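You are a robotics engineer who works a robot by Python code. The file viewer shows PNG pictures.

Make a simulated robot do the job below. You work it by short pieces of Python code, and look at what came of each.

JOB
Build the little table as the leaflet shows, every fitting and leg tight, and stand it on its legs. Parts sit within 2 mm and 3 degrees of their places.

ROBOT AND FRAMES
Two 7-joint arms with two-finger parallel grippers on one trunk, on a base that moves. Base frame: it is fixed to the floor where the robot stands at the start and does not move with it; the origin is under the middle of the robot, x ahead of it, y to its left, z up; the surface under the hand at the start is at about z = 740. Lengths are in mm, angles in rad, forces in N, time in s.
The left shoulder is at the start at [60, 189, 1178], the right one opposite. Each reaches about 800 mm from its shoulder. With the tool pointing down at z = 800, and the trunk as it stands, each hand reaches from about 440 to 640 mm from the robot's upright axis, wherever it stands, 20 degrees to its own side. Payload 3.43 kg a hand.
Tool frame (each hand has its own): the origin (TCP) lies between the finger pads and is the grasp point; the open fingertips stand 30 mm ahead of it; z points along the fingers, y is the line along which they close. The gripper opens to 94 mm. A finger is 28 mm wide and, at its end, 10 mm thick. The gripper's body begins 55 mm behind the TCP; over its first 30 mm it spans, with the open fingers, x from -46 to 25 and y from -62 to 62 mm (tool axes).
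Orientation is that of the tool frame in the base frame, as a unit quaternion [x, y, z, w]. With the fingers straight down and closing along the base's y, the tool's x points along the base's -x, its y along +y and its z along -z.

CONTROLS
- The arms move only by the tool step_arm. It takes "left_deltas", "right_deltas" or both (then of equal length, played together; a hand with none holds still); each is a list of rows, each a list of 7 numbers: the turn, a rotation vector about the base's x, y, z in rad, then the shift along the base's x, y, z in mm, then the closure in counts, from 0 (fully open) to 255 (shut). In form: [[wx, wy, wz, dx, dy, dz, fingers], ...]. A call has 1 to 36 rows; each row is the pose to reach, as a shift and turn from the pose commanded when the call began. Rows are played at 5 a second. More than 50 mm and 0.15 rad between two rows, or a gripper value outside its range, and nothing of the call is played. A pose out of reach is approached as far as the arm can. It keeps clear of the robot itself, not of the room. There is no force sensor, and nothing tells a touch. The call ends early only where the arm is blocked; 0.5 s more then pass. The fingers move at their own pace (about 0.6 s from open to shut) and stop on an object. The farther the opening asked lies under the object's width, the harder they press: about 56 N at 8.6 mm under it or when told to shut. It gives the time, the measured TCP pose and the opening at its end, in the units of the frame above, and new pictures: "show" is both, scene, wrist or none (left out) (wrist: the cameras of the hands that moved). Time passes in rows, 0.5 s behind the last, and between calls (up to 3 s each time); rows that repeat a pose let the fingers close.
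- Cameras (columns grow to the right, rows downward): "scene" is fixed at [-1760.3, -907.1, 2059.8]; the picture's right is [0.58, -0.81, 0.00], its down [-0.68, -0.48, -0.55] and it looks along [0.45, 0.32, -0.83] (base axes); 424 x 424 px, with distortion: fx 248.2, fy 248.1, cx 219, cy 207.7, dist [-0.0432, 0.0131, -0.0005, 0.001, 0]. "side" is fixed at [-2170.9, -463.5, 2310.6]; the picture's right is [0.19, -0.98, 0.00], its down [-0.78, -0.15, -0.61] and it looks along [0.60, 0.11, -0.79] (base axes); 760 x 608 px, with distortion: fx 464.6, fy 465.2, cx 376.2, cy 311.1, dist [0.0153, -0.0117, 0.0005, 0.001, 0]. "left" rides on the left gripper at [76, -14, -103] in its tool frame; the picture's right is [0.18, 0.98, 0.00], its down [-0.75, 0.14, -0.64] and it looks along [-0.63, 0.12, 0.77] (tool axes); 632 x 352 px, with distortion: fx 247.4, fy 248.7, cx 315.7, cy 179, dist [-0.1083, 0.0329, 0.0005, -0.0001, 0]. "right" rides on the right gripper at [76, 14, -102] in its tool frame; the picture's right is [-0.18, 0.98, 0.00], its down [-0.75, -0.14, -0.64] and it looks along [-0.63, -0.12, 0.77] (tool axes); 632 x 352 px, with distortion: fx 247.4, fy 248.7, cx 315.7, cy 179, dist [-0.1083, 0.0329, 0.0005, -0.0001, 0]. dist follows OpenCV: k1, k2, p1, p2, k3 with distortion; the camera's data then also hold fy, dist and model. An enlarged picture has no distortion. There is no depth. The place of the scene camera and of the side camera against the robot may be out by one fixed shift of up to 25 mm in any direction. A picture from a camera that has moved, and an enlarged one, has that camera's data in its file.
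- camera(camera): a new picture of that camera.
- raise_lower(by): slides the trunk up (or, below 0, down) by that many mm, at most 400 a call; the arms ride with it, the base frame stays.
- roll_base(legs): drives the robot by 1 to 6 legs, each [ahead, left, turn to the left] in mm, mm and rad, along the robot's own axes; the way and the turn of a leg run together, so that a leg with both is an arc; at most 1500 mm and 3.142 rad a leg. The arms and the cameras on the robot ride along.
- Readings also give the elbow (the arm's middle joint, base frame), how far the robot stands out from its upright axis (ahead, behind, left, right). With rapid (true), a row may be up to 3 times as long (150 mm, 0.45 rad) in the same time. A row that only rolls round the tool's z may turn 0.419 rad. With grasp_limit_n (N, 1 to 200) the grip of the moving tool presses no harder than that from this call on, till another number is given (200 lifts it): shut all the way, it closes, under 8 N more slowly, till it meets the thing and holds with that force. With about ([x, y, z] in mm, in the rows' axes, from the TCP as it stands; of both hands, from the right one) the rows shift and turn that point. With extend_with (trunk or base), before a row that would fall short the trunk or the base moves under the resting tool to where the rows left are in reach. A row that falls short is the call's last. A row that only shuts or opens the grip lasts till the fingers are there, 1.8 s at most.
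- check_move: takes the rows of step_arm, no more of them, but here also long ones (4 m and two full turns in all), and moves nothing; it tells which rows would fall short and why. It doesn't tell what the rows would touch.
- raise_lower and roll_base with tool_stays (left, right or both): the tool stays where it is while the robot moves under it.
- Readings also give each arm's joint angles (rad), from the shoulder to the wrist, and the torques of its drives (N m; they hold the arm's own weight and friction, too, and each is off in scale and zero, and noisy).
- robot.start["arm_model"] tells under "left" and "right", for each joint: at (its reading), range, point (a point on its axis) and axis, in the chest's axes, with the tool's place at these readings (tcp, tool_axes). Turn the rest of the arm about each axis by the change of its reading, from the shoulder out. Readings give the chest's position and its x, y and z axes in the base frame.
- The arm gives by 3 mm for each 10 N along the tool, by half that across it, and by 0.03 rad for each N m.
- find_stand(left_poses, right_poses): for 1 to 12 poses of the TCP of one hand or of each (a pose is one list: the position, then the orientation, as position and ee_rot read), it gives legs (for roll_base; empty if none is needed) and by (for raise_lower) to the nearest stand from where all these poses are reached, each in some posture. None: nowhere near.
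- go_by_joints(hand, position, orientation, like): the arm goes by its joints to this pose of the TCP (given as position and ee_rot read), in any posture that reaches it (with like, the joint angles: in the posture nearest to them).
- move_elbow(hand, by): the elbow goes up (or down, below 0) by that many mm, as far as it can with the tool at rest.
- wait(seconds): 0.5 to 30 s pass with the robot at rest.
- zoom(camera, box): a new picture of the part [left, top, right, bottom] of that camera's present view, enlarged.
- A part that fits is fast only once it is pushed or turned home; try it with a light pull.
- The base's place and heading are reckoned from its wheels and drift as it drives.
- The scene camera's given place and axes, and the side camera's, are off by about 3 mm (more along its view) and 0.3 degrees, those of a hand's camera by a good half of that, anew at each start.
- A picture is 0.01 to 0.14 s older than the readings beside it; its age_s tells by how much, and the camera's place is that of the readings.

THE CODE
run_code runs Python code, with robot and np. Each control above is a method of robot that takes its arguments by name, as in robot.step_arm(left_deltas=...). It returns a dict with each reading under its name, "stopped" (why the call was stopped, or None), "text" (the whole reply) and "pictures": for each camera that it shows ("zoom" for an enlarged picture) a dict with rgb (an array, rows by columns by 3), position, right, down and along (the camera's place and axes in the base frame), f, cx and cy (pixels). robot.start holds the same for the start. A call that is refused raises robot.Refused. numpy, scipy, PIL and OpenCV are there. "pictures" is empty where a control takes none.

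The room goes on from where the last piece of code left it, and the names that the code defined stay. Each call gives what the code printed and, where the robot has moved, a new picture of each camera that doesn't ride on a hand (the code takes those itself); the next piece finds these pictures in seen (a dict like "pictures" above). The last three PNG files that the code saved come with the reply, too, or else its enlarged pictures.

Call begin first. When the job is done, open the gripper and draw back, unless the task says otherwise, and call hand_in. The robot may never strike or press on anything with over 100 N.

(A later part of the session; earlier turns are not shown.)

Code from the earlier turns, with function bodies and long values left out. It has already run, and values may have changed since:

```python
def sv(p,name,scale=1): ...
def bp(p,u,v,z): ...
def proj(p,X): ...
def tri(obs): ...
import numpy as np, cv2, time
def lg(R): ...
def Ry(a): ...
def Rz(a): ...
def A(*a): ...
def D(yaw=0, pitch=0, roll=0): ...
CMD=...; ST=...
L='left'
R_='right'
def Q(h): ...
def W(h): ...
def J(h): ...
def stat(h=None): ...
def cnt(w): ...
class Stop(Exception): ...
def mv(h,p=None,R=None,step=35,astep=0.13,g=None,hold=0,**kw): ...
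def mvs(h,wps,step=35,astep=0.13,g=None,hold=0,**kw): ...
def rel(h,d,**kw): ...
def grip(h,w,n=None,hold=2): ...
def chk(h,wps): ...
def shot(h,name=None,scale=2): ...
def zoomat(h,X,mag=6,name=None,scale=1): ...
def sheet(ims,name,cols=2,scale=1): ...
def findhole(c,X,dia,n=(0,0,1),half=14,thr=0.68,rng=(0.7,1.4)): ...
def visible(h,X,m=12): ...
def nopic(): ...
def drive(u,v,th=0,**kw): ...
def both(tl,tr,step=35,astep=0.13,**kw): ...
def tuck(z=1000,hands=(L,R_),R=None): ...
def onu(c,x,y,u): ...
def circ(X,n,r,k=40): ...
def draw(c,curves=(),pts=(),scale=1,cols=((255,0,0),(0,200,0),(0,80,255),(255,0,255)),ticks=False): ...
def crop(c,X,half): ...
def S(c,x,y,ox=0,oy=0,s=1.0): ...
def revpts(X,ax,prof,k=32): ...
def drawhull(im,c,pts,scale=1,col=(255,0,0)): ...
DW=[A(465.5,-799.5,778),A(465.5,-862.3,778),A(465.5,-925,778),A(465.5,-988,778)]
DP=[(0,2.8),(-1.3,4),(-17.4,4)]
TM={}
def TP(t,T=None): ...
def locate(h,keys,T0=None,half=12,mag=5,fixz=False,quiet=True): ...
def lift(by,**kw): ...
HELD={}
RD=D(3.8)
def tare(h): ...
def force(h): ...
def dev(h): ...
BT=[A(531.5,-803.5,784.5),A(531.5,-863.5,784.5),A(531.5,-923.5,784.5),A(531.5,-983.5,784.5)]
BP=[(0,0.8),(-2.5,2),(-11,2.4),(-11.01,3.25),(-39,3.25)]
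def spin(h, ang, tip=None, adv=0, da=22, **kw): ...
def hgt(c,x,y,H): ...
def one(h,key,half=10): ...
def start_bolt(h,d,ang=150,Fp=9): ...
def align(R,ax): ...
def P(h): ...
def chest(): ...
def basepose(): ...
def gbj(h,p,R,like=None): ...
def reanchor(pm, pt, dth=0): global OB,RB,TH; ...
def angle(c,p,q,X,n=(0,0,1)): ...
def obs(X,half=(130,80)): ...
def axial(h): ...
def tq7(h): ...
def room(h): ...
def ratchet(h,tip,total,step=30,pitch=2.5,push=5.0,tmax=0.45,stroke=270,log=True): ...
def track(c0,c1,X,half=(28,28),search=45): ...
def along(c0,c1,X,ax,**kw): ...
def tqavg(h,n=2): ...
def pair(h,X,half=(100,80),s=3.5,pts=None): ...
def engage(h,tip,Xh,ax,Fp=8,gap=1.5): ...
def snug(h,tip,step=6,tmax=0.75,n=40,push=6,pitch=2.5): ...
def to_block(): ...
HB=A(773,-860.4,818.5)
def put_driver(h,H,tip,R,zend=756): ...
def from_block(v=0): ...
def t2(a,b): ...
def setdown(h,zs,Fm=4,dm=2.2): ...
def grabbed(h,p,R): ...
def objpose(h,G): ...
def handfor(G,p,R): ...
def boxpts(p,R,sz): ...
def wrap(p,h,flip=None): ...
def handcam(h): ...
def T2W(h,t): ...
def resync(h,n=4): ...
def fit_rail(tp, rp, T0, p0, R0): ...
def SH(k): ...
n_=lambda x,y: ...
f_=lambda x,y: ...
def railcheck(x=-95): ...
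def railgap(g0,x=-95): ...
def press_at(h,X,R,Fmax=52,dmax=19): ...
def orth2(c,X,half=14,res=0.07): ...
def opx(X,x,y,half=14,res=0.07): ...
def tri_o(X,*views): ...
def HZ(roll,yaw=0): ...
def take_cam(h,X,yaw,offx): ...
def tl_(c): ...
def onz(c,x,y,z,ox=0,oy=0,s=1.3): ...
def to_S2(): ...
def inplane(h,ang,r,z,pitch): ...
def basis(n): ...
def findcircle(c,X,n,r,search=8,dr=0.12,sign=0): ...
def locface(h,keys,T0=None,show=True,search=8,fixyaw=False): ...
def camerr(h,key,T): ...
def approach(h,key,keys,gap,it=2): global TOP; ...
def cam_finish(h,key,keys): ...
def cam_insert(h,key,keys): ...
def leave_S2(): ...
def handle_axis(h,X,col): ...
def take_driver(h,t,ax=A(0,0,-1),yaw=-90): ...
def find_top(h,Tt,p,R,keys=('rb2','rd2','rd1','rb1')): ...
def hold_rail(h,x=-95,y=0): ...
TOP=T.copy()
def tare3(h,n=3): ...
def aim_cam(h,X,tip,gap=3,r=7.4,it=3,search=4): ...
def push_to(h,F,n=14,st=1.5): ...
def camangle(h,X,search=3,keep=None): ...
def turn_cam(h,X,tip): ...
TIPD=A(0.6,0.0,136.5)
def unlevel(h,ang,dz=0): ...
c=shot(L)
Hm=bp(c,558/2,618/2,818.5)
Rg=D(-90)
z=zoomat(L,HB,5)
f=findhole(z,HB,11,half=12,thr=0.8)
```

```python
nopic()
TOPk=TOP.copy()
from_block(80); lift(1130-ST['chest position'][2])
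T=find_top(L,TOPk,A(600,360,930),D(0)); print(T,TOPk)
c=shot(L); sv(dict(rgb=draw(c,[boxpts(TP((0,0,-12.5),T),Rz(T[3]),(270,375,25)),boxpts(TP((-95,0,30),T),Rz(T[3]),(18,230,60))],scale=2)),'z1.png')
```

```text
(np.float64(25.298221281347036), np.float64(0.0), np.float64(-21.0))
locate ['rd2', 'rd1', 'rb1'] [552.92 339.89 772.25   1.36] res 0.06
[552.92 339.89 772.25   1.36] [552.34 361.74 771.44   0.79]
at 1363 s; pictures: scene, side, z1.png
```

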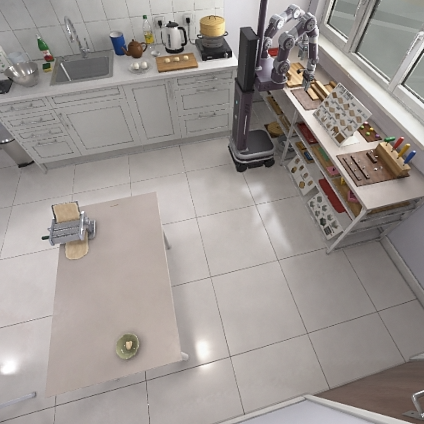

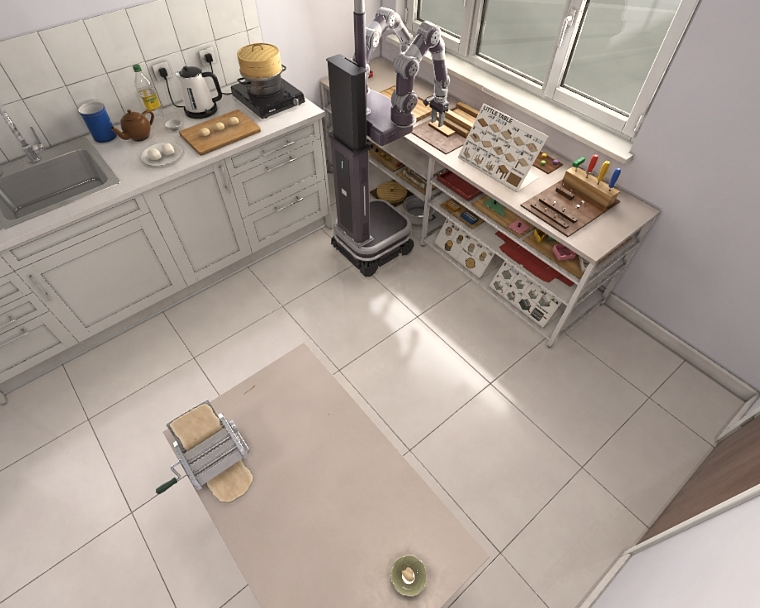

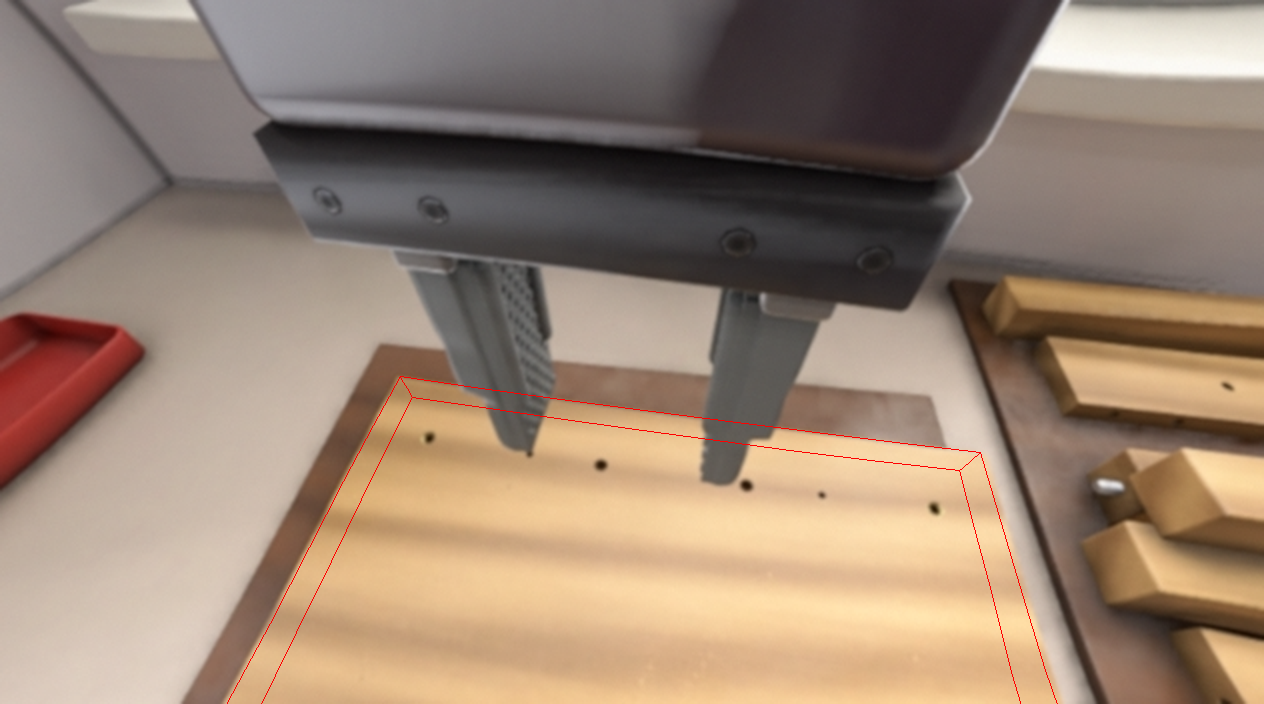

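```python
nopic()
reanchor(T,TOPk,T[3]-TOPk[3]); TOP=TOPk.copy()
mv(L,A(590,360,900),D(0),hold=2); T=locate(L,('rb2','rd2','rd1','rb1'),quiet=False); TOP=T.copy()
Rg=D(-90+TOP[3]); mv(L,TP((-95,0,130)),Rg,g=cnt(44),hold=2)
c=shot(L); sv(dict(rgb=draw(c,[boxpts(TP((-95,0,30)),Rz(TOP[3]),(18,230,60))],scale=2)),'z1.png')
mv(L,TP((-95,0,75)),Rg,step=15,hold=1); mv(L,TP((-95,0,63.5)),Rg,step=5,hold=2); tare3(L); print(grip(L,0,hold=5),dev(L),force(L))
for i in range(4):
    rel(L,(0,0,4),step=2,hold=2); print(i,dev(L),force(L),W(L),np.degrees(lg(Q(L)@CMD[L][1].T)))
sv(shot(L),'z2.png',2)
```

```text
reanchor [-0.58 21.86] 0.57 base [89.22 67.44 -0.  ]
locate ['rd2', 'rb1'] [552.05 361.68 772.21   0.78] res 0.01
17.5 [-0.45  0.85  0.19] [-1.74  1.08  0.92]
0 [-1.19  0.17 -2.81] [-1.55 -0.75 12.14] 17.5 [-0.05 -0.11 -0.11]
1 [-0.26  0.34 -4.61] [-2.8  -1.08 16.54] 17.5 [-0.2   0.71  0.04]
2 [-0.16 -0.65 -5.81] [-1.16 -0.6  16.44] 17.5 [-0.27  1.11  0.04]
3 [-0.01  1.4  -5.91] [-3.43 -1.24 20.64] 17.5 [-0.21  1.84  0.04]
at 1376 s; pictures: scene, side, z1.png, z2.png
```

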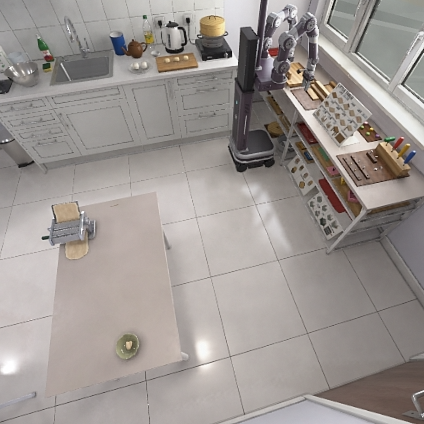

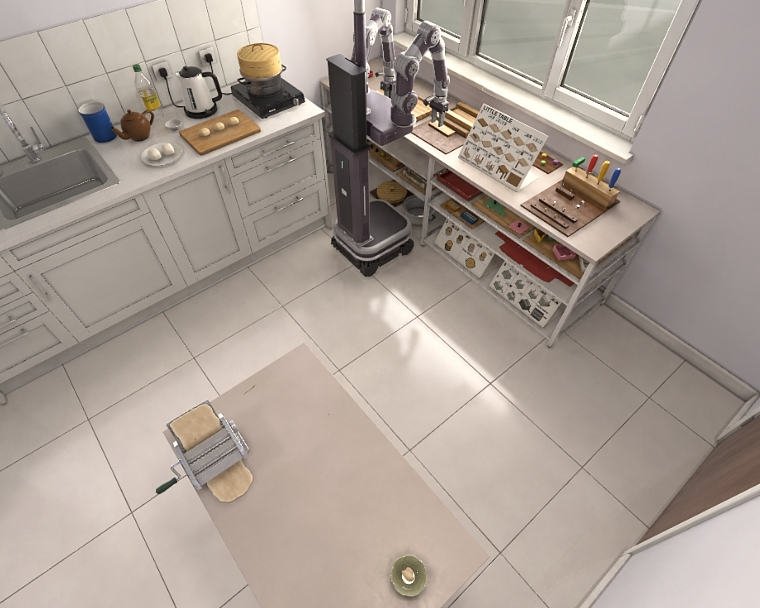

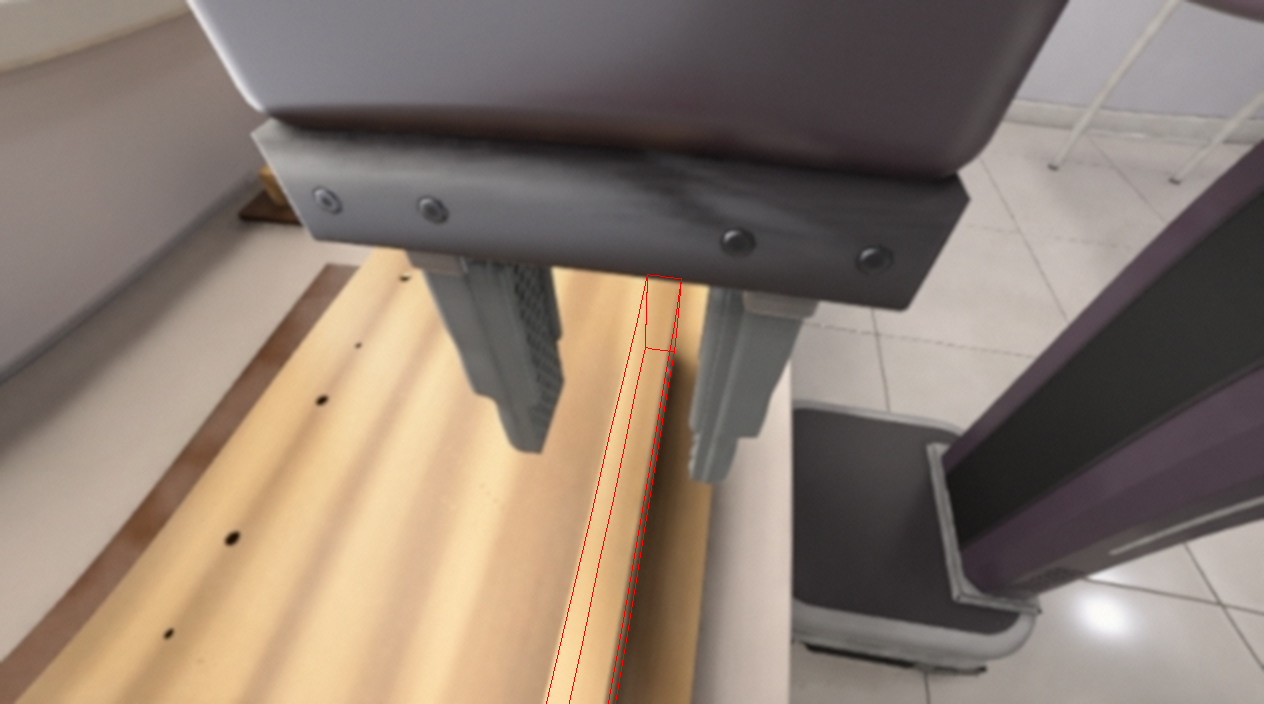

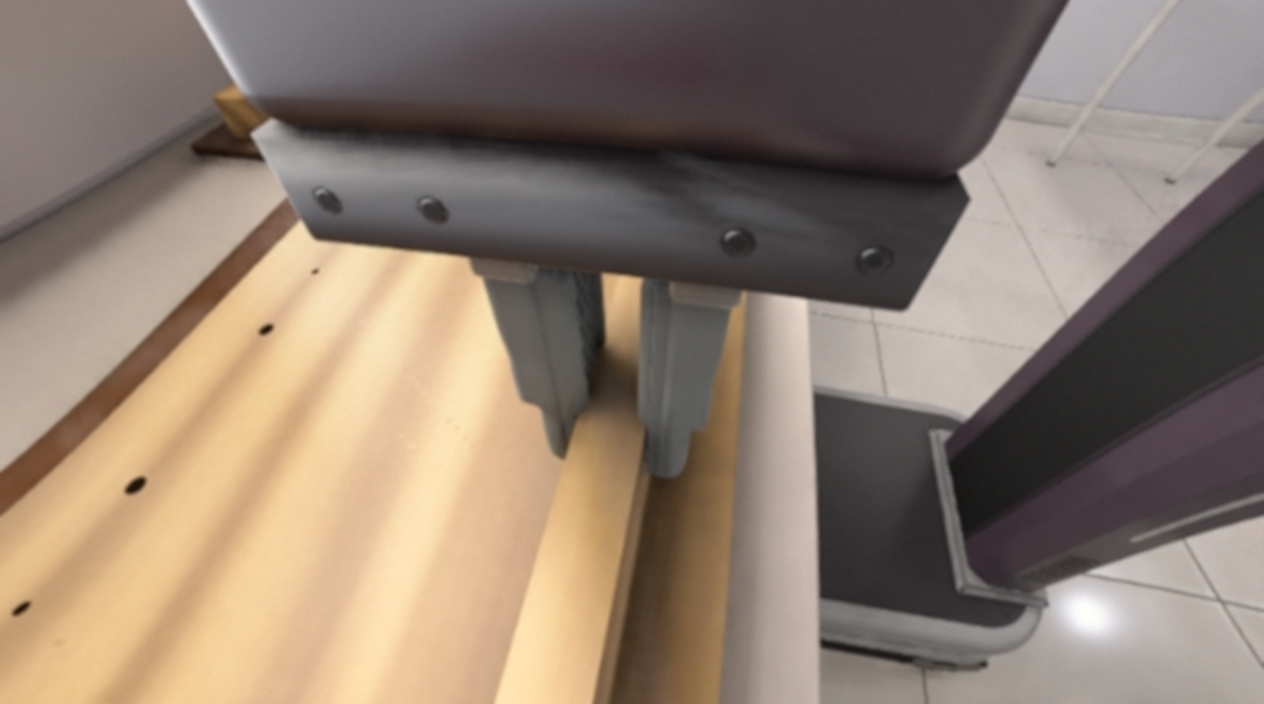

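```python
nopic()
pg=TP((-95,0,63.5)); Rg0=Rg.copy()
for dz,tl in ((18,-1),(20,-2),(22,-3)):
    mv(L,pg+A(0,0,dz),Ry(tl)@Rg0,step=2,hold=2); print(dz,dev(L),force(L),W(L),np.degrees(lg(Q(L)@CMD[L][1].T)),np.degrees(lg(Q(L)@Rg0.T)))
for k in ('rd1','rd2','rb2','rb1'):
    X=TP(TM[k][0])+A(0,0,10)
    if visible(L,X):
        z=zoomat(L,X,5); f=findhole(z,X,TM[k][1],half=22)
        if f: 
            px=proj(z,f[0]); print(k,onu(z,*px,X[0])-TP(TM[k][0]))
c=shot(R_);sheet([shot(L),c],'z1.png',1,1.5)
```

```text
18 [-1.24  0.52 -6.31] [-2.62 -1.07 20.33] 17.5 [0.01 2.49 0.15] [0.02 1.49 0.15]
20 [-1.25  2.15 -6.71] [-2.03 -2.   21.64] 18.1 [ 0.06  2.72 -0.11] [ 0.06  0.72 -0.11]
22 [-1.19  0.03 -6.91] [-3.35 -1.92 21.9 ] 18.8 [0.12 2.7  0.05] [ 0.12 -0.3   0.04]
rd1 [ 0.   -2.07 -2.91]
rd2 [ 0.   -0.36 -3.1 ]
rb2 [ 0.    0.57 -3.18]
at 1378 s; pictures: scene, side, z1.png
```

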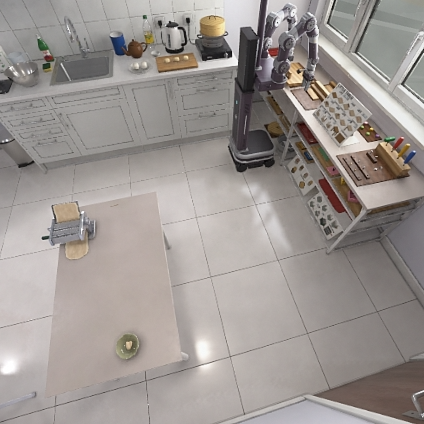

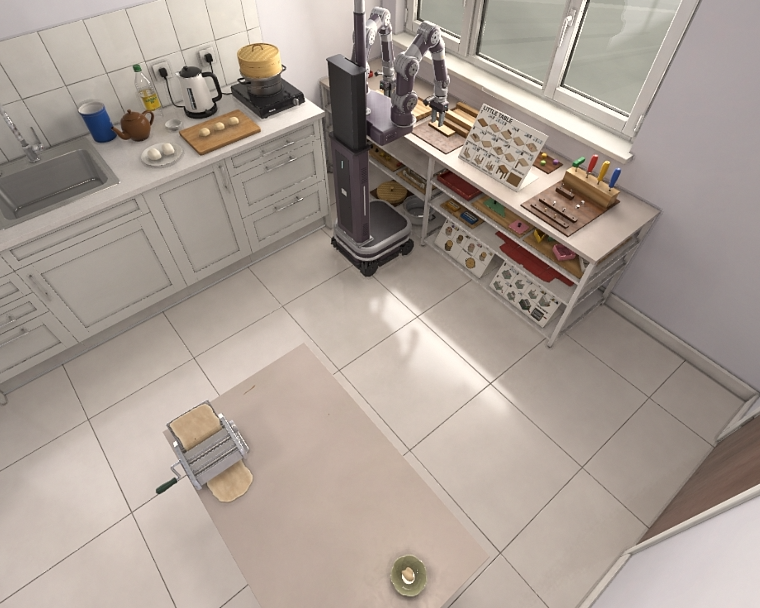

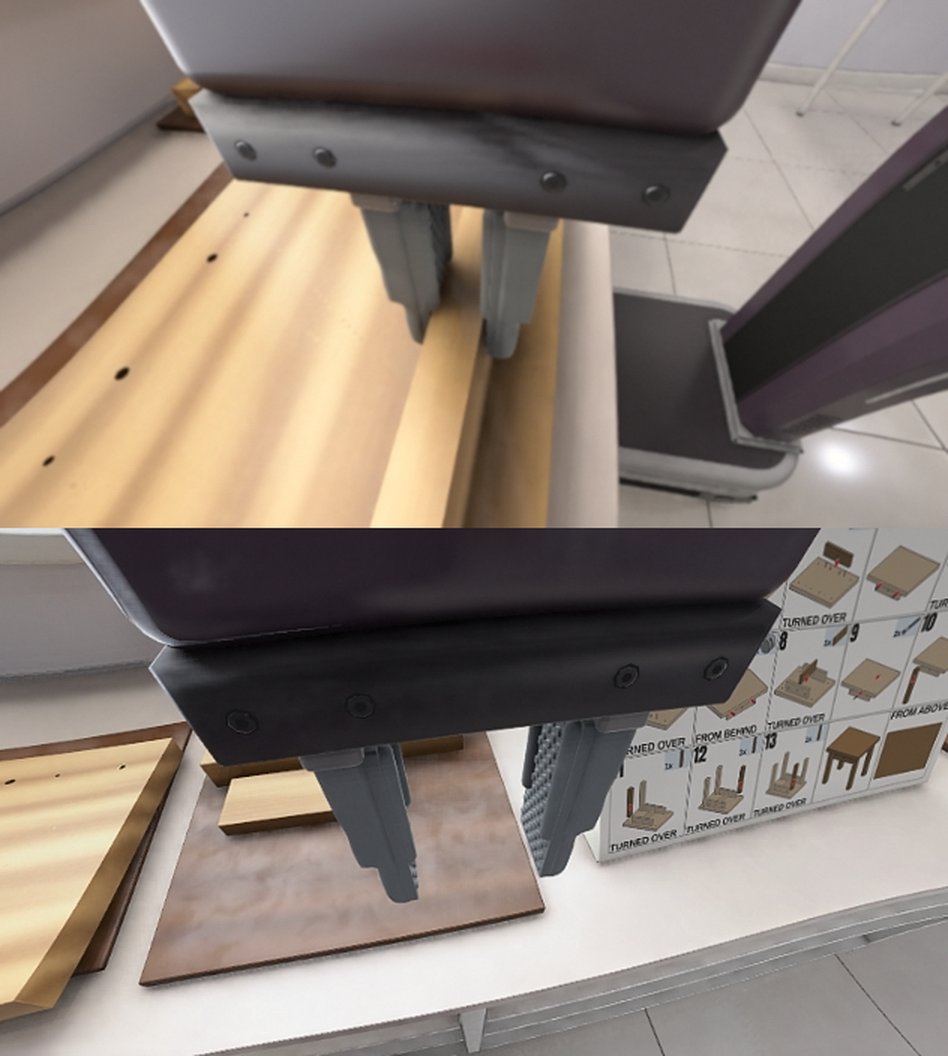

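```python
nopic()
T00=TOP.copy()
def turnpose(a,dz=15,tl=-0.6,c=None):
    s=min(1,a/25,(180-a)/25)
    cen=(T00[:3]*(1-a/180)+A(551.5,360,T00[2])*a/180)+A(0,18*s,0) if c is None else c
    yaw=T00[3]+a*(180-T00[3])/180
    return cen+Rz(yaw)@A(-95,0,63.5+dz),Rz(yaw)@Ry(tl)@D(-90)
mv(L,*turnpose(0),step=2,hold=2);print(dev(L),force(L),W(L))
print(chk(L,[turnpose(a) for a in range(20,181,20)]))
for a0 in (0,20,40):
    mvs(L,[turnpose(a) for a in np.arange(a0+2,a0+20.1,2)],hold=1,dev=16);print(a0+20,dev(L),force(L),W(L),np.degrees(lg(Q(L)@CMD[L][1].T)))
sheet([shot(L),shot(R_)],'z1.png',1,1.5)
```

```text
[ 0.04  0.76 -5.11] [-1.46 -0.15 18.56] 17.6
every row is in reach
20 [-0.03 -0.02 -1.71] [-3.76 -1.58 22.36] 17.7 [-0.48  1.92  0.06]
40 [-0.53 -1.07 -0.31] [-1.13 -0.82 20.21] 18.4 [-0.18  0.1   0.06]
60 [-0.17 -0.55  0.19] [-4.37 -0.04 24.38] 18.4 [-0.34 -0.26  0.07]
at 1388 s; pictures: scene, side, z1.png
```

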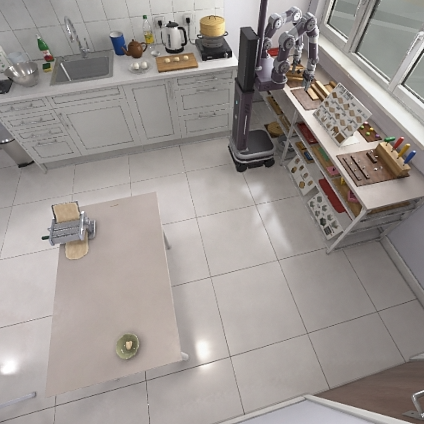

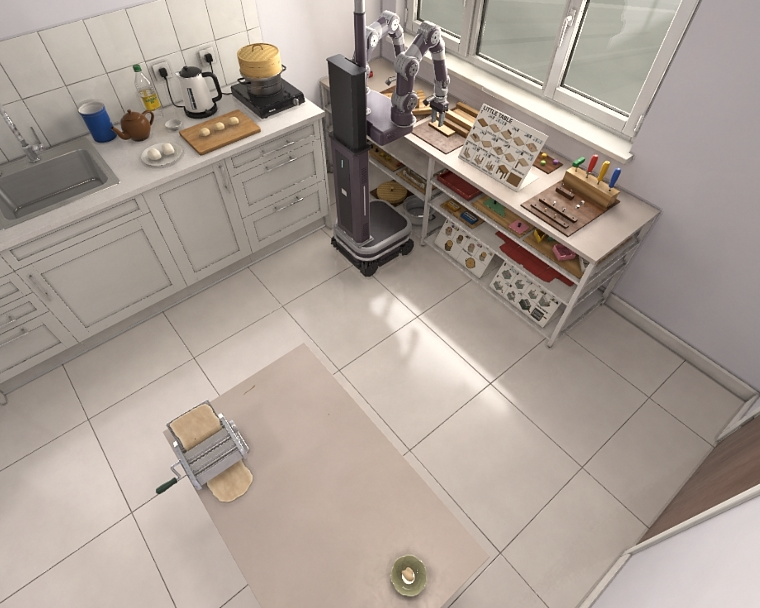

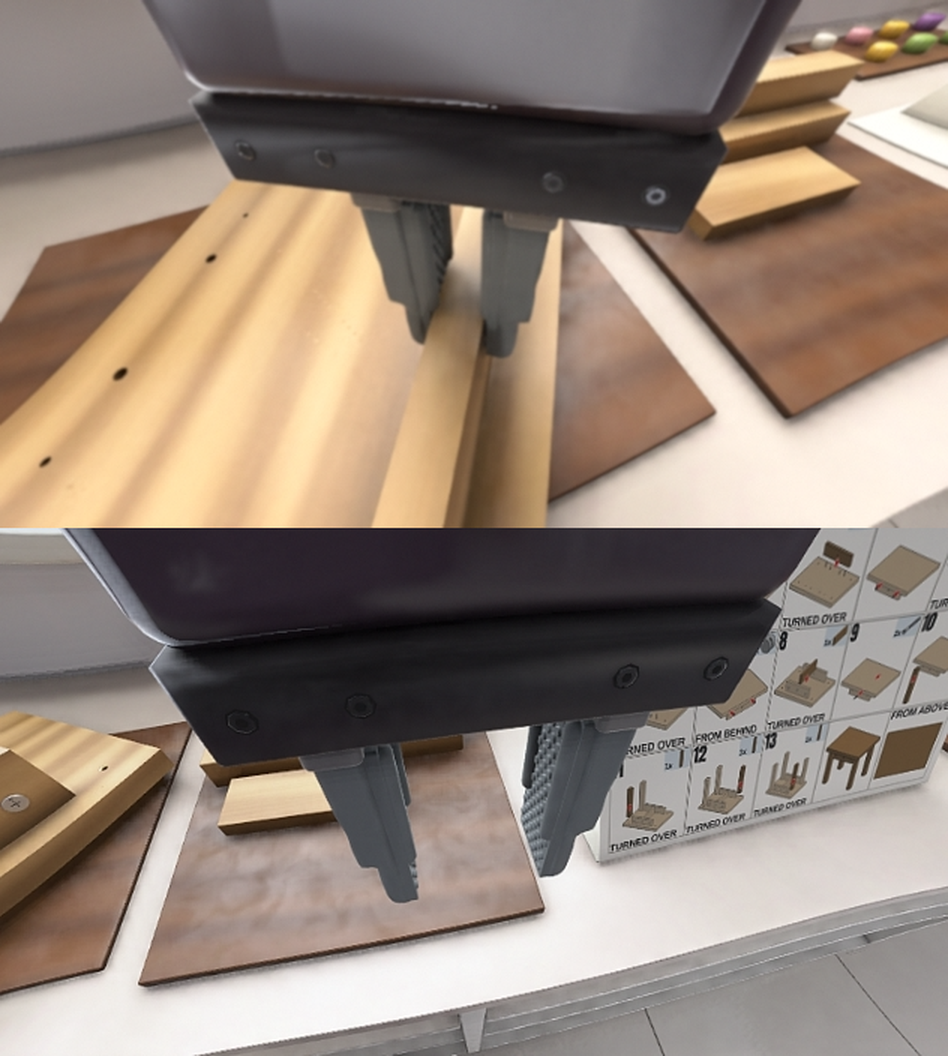

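```python
nopic()
for a0 in range(60,180,30):
    mvs(L,[turnpose(a) for a in np.arange(a0+2,a0+30.1,2)],hold=1,dev=16);print(a0+30,dev(L),force(L),W(L),np.degrees(lg(Q(L)@CMD[L][1].T)))
    if W(L)>20.5: raise Stop('pried')
for dz in (10,6,3,1,0,-1):
    mv(L,*turnpose(180,dz,0),step=2,hold=2,dev=16);print(dz,dev(L),force(L),W(L),np.degrees(lg(Q(L)@CMD[L][1].T)))
sheet([shot(L),shot(R_)],'z1.png',1,1.5)
```

```text
90 [1.31 0.22 0.19] [-3.33 -0.35 25.53] 18.7 [-0.07 -0.41 -0.08]
120 [ 2.26 -0.51  0.09] [-7.76 -0.12 30.37] 18.3 [ 0.08 -0.15 -0.01]
150 [1.71 0.57 0.29] [-10.28  -1.44  33.53] 19.0 [ 0.65 -0.25 -0.12]
180 [-1.14  0.11  0.89] [-12.96  -2.25  34.14] 19.0 [ 0.12 -0.03 -0.2 ]
10 [ 0.23  0.69 -0.01] [-14.28  -2.78  32.71] 18.1 [ 0.02  0.62 -0.2 ]
6 [-0.78 -1.47  0.99] [-11.4   -2.06  31.55] 17.6 [-0.04  0.77 -0.1 ]
3 [-1.3  -0.45 -0.01] [-9.44 -1.57 29.29] 17.5 [-0.14  0.81 -0.2 ]
1 [-1.16 -0.46  1.59] [-13.    -3.12  27.87] 17.5 [-0.2   0.96 -0.2 ]
0 [-1.23 -0.53  2.59] [-10.    -2.06  23.72] 17.5 [-0.35  0.91 -0.2 ]
-1 [-1.23 -0.53  3.59] [-9.85 -2.22 20.29] 17.5 [-0.35  0.91 -0.2 ]
at 1408 s; pictures: scene, side, z1.png
```

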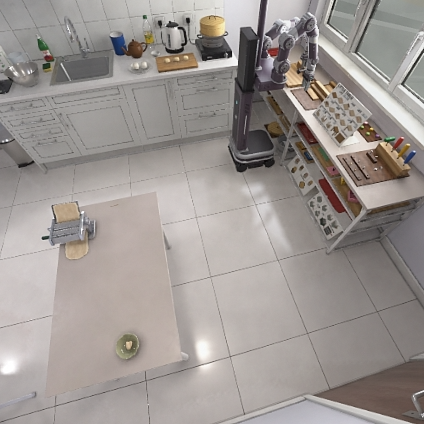

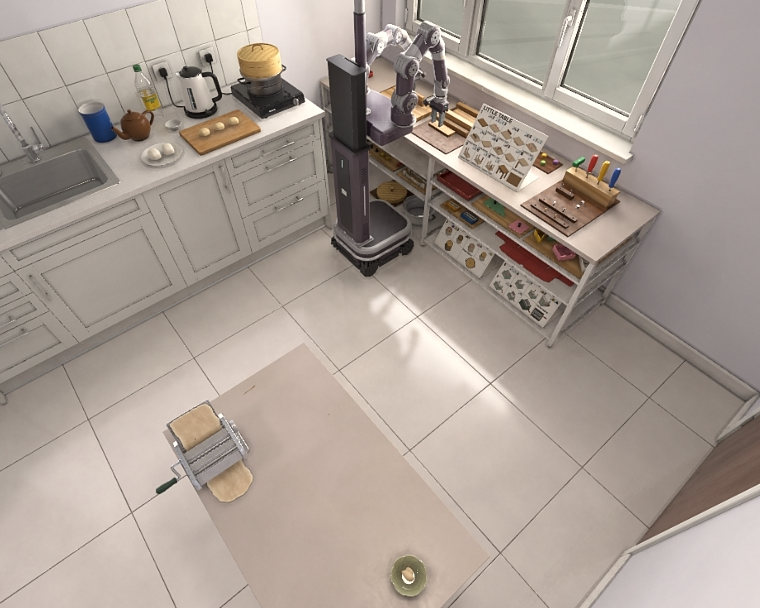

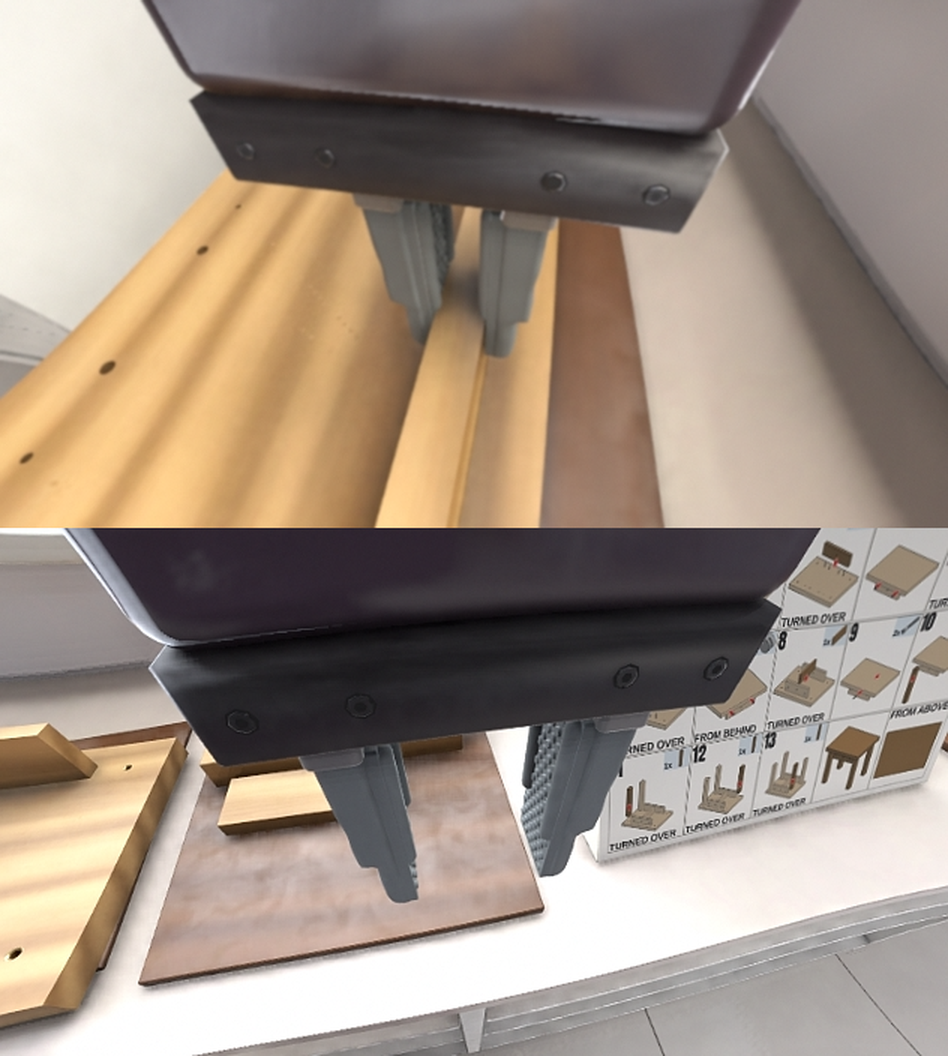

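```python
nopic()
grip(L,44,hold=4); print(dev(L)); rel(L,(0,0,60),step=15,hold=2); print(dev(L))
mv(L,A(560,360,930),D(45)); mv(L,A(425,360,900),D(0),g=cnt(60),hold=2); print(dev(L))
T=locate(L,('fb1','fd1','fd2','fb2'),T0=A(551.5,360,771.5,0),half=14,quiet=False); TOP=T.copy(); TOPk=T.copy()
c=shot(L); sv(dict(rgb=draw(c,[boxpts(TP((0,0,-12.5),T),Rz(T[3]),(270,375,25)),boxpts(TP((95,0,30),T),Rz(T[3]),(18,230,60))],scale=2)),'z1.png')
print(DW,DP,HELD,RD,BT,BP)
```

```text
[-1.58 -0.3  -0.11]
[-1.09 -0.53  0.79]
[-0.43 -1.98 -0.9 ]
locate ['fb1', 'fd2', 'fb2'] [549.8  360.93 770.88  -0.03] res 0.06
[array([ 465.5, -799.5,  778. ]), array([ 465.5, -862.3,  778. ]), array([ 465.5, -925. ,  778. ]), array([ 465.5, -988. ,  778. ])] [(0, 2.8), (-1.3, 4), (-17.4, 4)] {'left': array([ 0.4,  0. , 51.5]), 'right': array([-1.06,  0.  , 51.5 ])} [[-1.   -0.07  0.  ]
 [-0.07  1.    0.  ]
 [ 0.    0.   -1.  ]] [array([ 531.5, -803.5,  784.5]), array([ 531.5, -863.5,  784.5]), array([ 531.5, -923.5,  784.5]), array([ 531.5, -983.5,  784.5])] [(0, 0.8), (-2.5, 2), (-11, 2.4), (-11.01, 3.25), (-39, 3.25)]
at 1415 s; pictures: scene, side, z1.png
```

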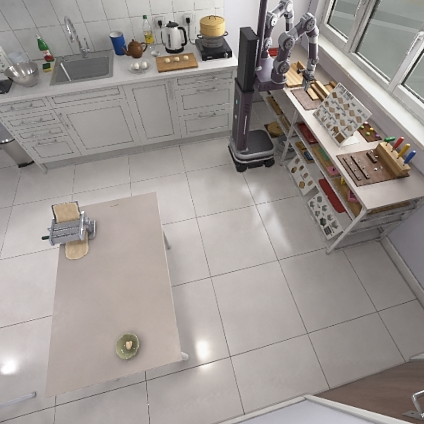

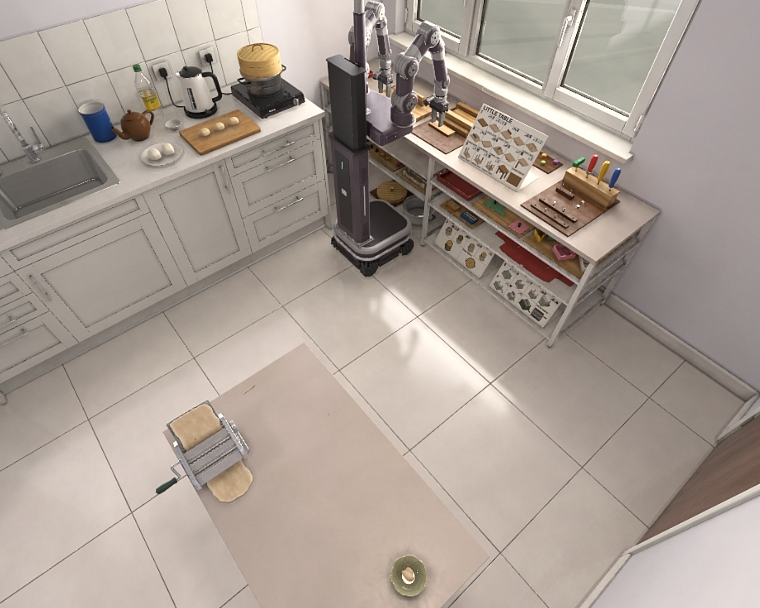

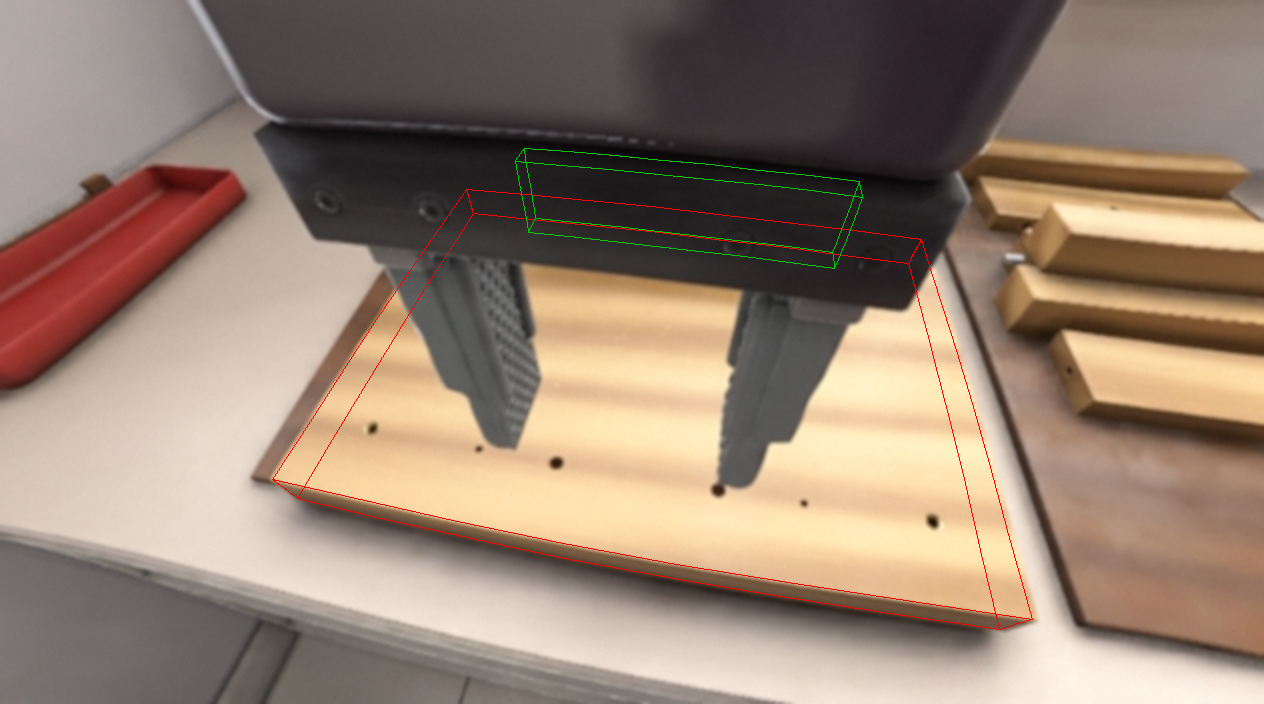

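```python
nopic()
tuck(1000); drive(50,60,0); drive(50,-880,0); drive(90,-890,0)
both([(A(440,-800,900),D(0))],[(A(440,-1000,900),D(0))]); grip(L,40);grip(R_,40)
cl=shot(L);cr=shot(R_)
pts=[DW[1],DW[2],BT[1],BT[2],DW[0]-A(0,0,20),DW[3]-A(0,0,20)]
sheet([draw(cl,[],pts,scale=2),draw(cr,[],pts,scale=2)],'z1.png',1)
```

```text
at 1431 s; pictures: scene, side, z1.png
```

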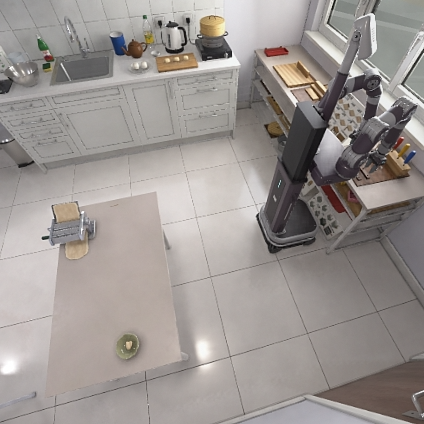

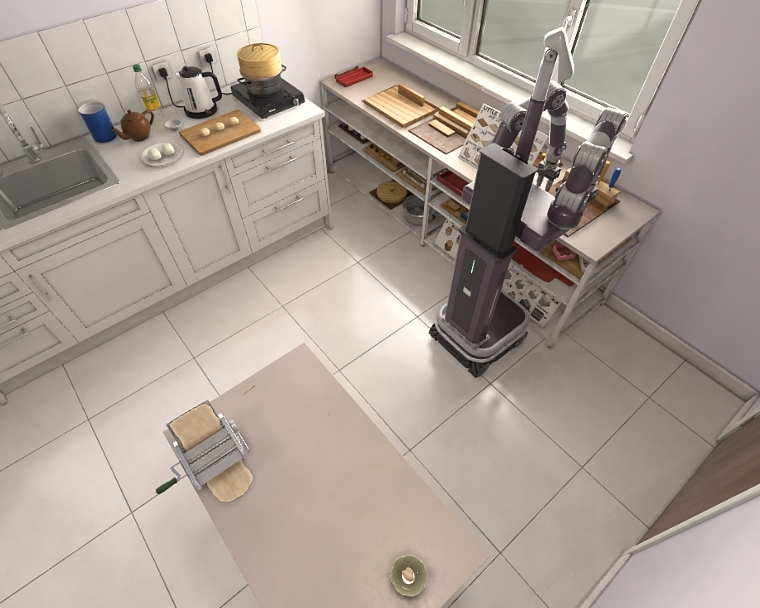

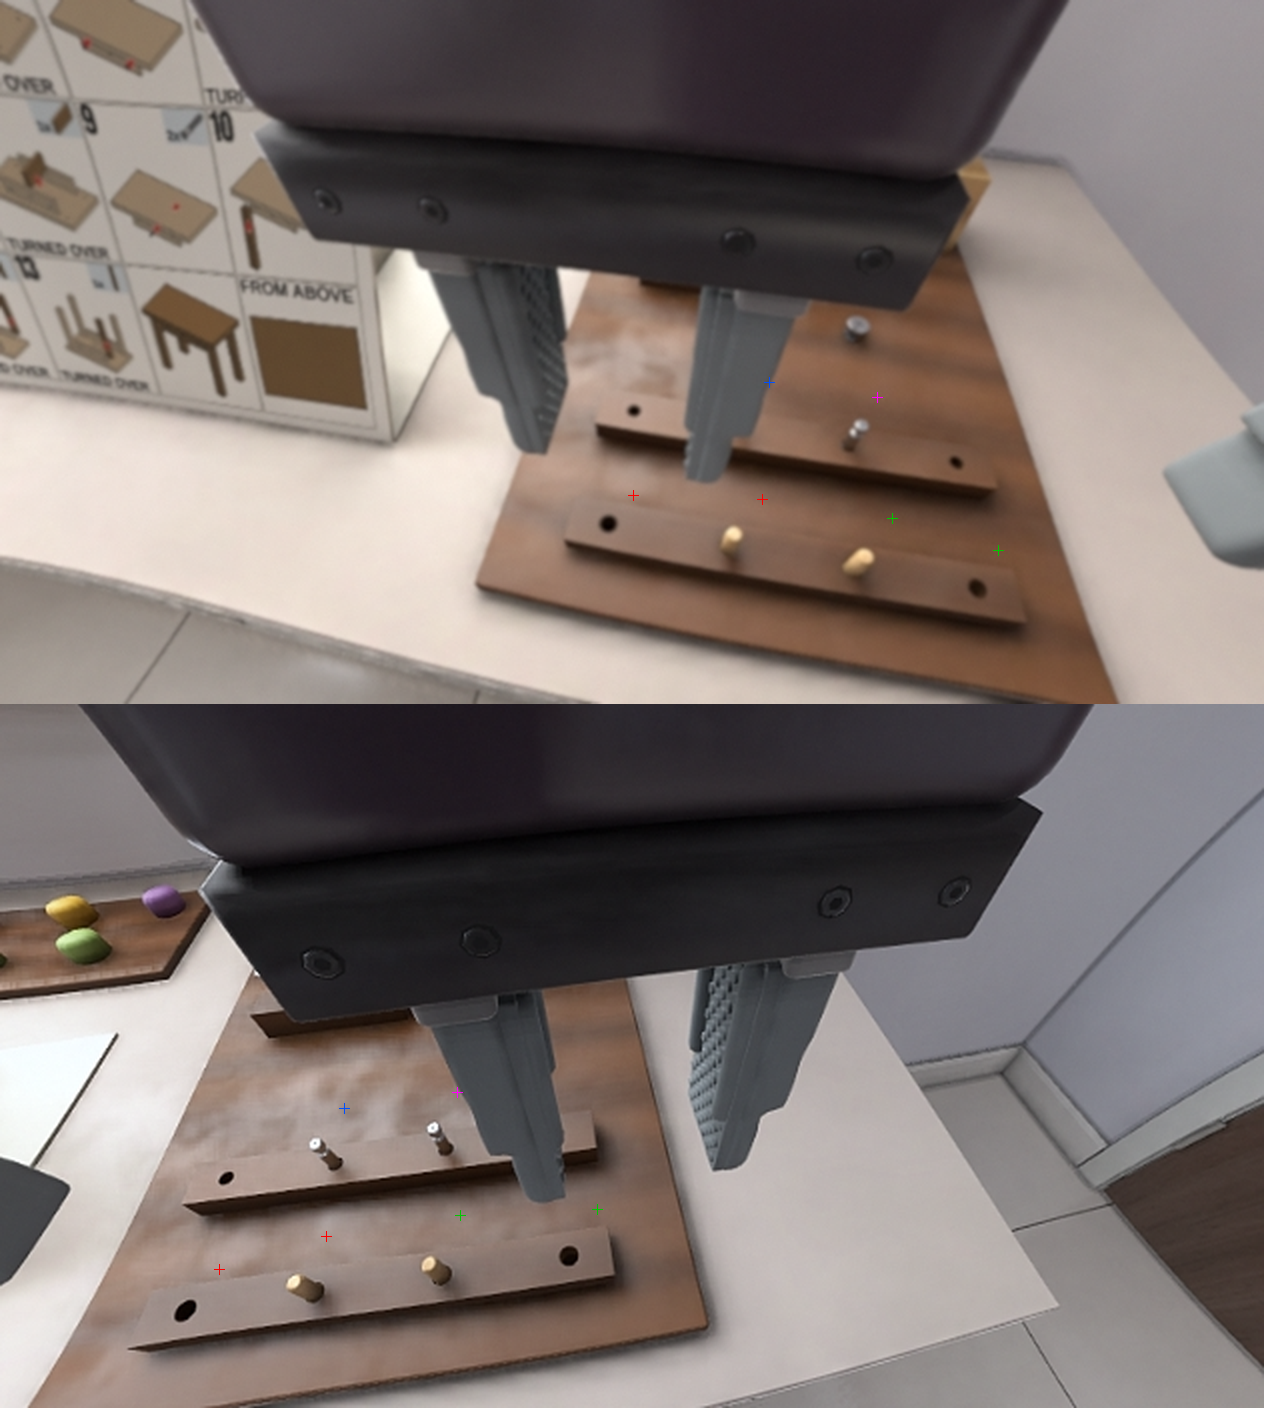

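```python
nopic()
def tri_hole(X,dia,hs=(L,R_),half=8,**kw):
    ob=[]
    for h in hs:
        z=zoomat(h,X,6);f=findhole(z,X,dia,half=half,**kw)
        if f is None: print('none',h);return None
        ob.append((z,*proj(z,f[0])))
    Y,res=tri(ob);print(Y,res,f[1]);return Y
g0=tri([S(cl,608,523,s=2),S(cr,185,1310-704,s=2)])[0];g3=tri([S(cl,978,588,s=2),S(cr,569,1256-704,s=2)])[0];print(g0,g3)
h0=tri_hole(g0,9,half=10,thr=0.6);h3=tri_hole(g3,9,half=10,thr=0.6)
d1=tri([S(cl,733,533,s=2),S(cr,296,1281-704,s=2)]);d2=tri([S(cl,865,555,s=2),S(cr,431,1263-704,s=2)]);print(d1,d2)
ims=[];ZZ=[]
for X in (d1[0],d2[0]):
    for h in (L,R_):
        z=crop(zoomat(h,X,6),X,(70,70));ZZ.append(z);ims.append(draw(z,[circ(X,(0,0,1),2.7)],scale=4))
sheet(ims,'z1.png',2)
```

```text
[ 448.56 -789.28  758.09] [ 444.45 -971.35  760.45]
[ 448.77 -788.83  757.89] [0.06, 0.06] 9.483756715568568
none left
(array([ 448.25, -849.86,  774.42]), [0.03, 0.03]) (array([ 446.89, -911.11,  775.48]), [0.17, 0.17])
at 1431 s; pictures: z1.png
```

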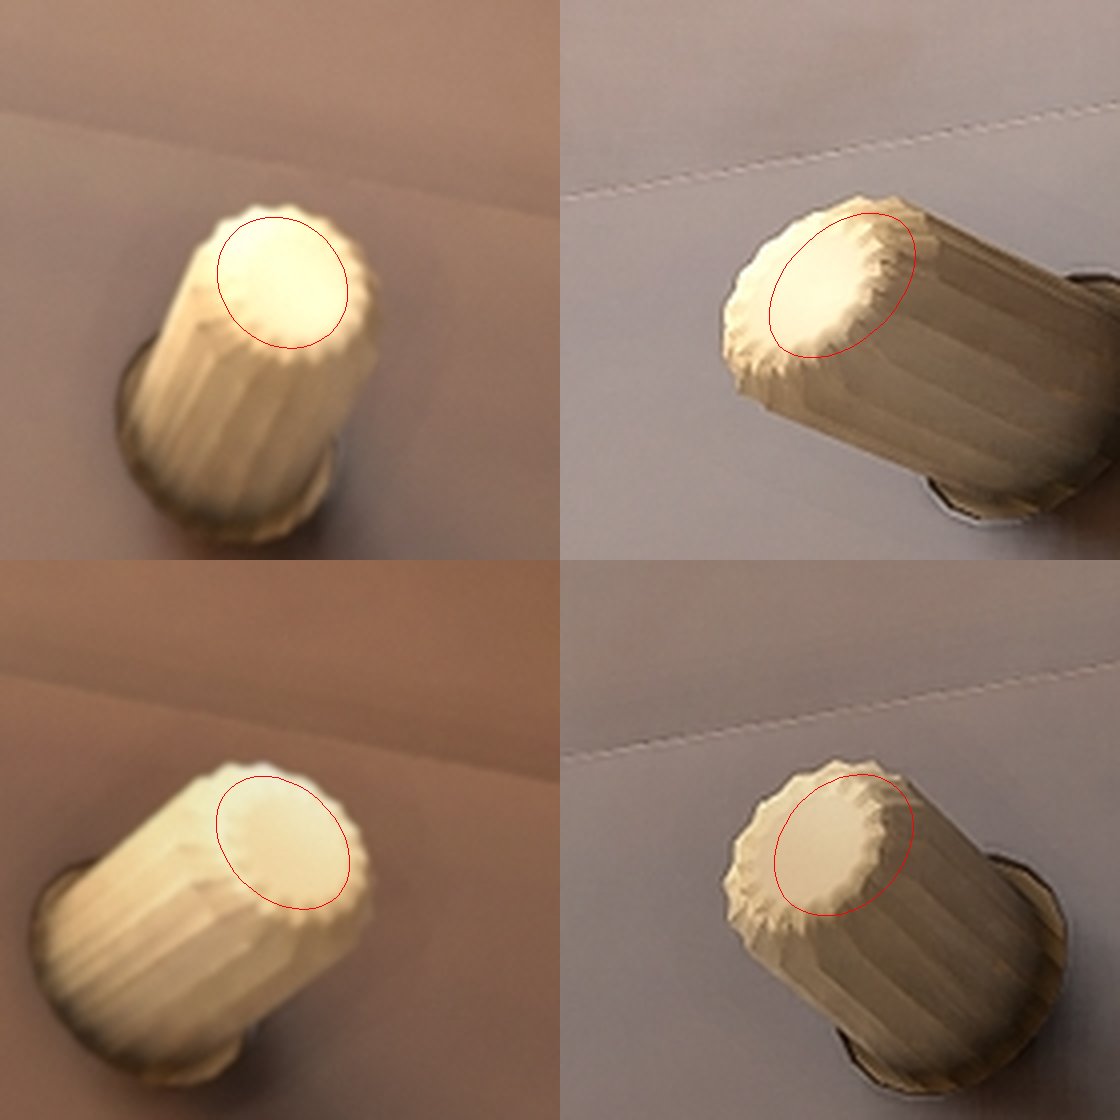

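```python
nopic()
D1,r1=tri([S(ZZ[0],285,275,s=4),S(ZZ[1],252,272,s=4)]);D2,r2=tri([S(ZZ[2],290,272,s=4),S(ZZ[3],257,273,s=4)]);print(D1,r1,D2,r2)
def take_pin(h,X,up,R=None,w=22,prof=None,lift_=70):
    R=D(0) if R is None else R
    p=A(X)+A(0,0,up)
    mv(h,p+A(0,0,30),R,g=cnt(w),hold=2)
    mv(h,p,R,step=8,hold=2);z0=zoomat(h,X,6)
    tare(h);w_=grip(h,0,hold=5);print(h,'grip',w_,dev(h),force(h));z1=zoomat(h,X,6)
    mvs(h,[(p+A(0,0,25),None,6),(p+A(0,0,lift_),None)],hold=2);z2=zoomat(h,T2W(h,(0,0,35)),6);print(W(h))
    return z0,z1,z2
mv(R_,A(420,-1080,920),D(0))
zl=take_pin(L,D1,19); mv(L,A(420,-720,920),D(0))
zr=take_pin(R_,D2,19)
ims=[]
for zs,X in ((zl,D1),(zr,D2)):
    ims.append(draw(crop(zs[0],X,(110,100)),[circ(X,(0,0,1),2.6)],scale=2));ims.append(draw(crop(zs[1],X,(110,100)),[circ(X,(0,0,1),2.6)],scale=2))
    t=crop(tl_(zs[2]),(0,0,35),(110,100));ims.append(drawhull(draw(t,[],[A(0,0,49)],scale=2),t,revpts(A(0,0,49),(0,0,1),[(0,2.6),(-2,4),(-28,4),(-30,2.6)]),2,(0,0,255)))
sheet(ims,'z1.png',3)
```

```text
[ 448.1  -849.71  776.26] [0.22, 0.22] [ 446.78 -910.69  777.41] [0.1, 0.1]
left grip 6.2 [-1.38 -0.09 -1.96] [-0.97  0.16  1.25]
6.2
right grip 6.0 [-0.21  0.68 -0.01] [ 1.33  0.54 -2.63]
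6.0
at 1447 s; pictures: scene, side, z1.png
```

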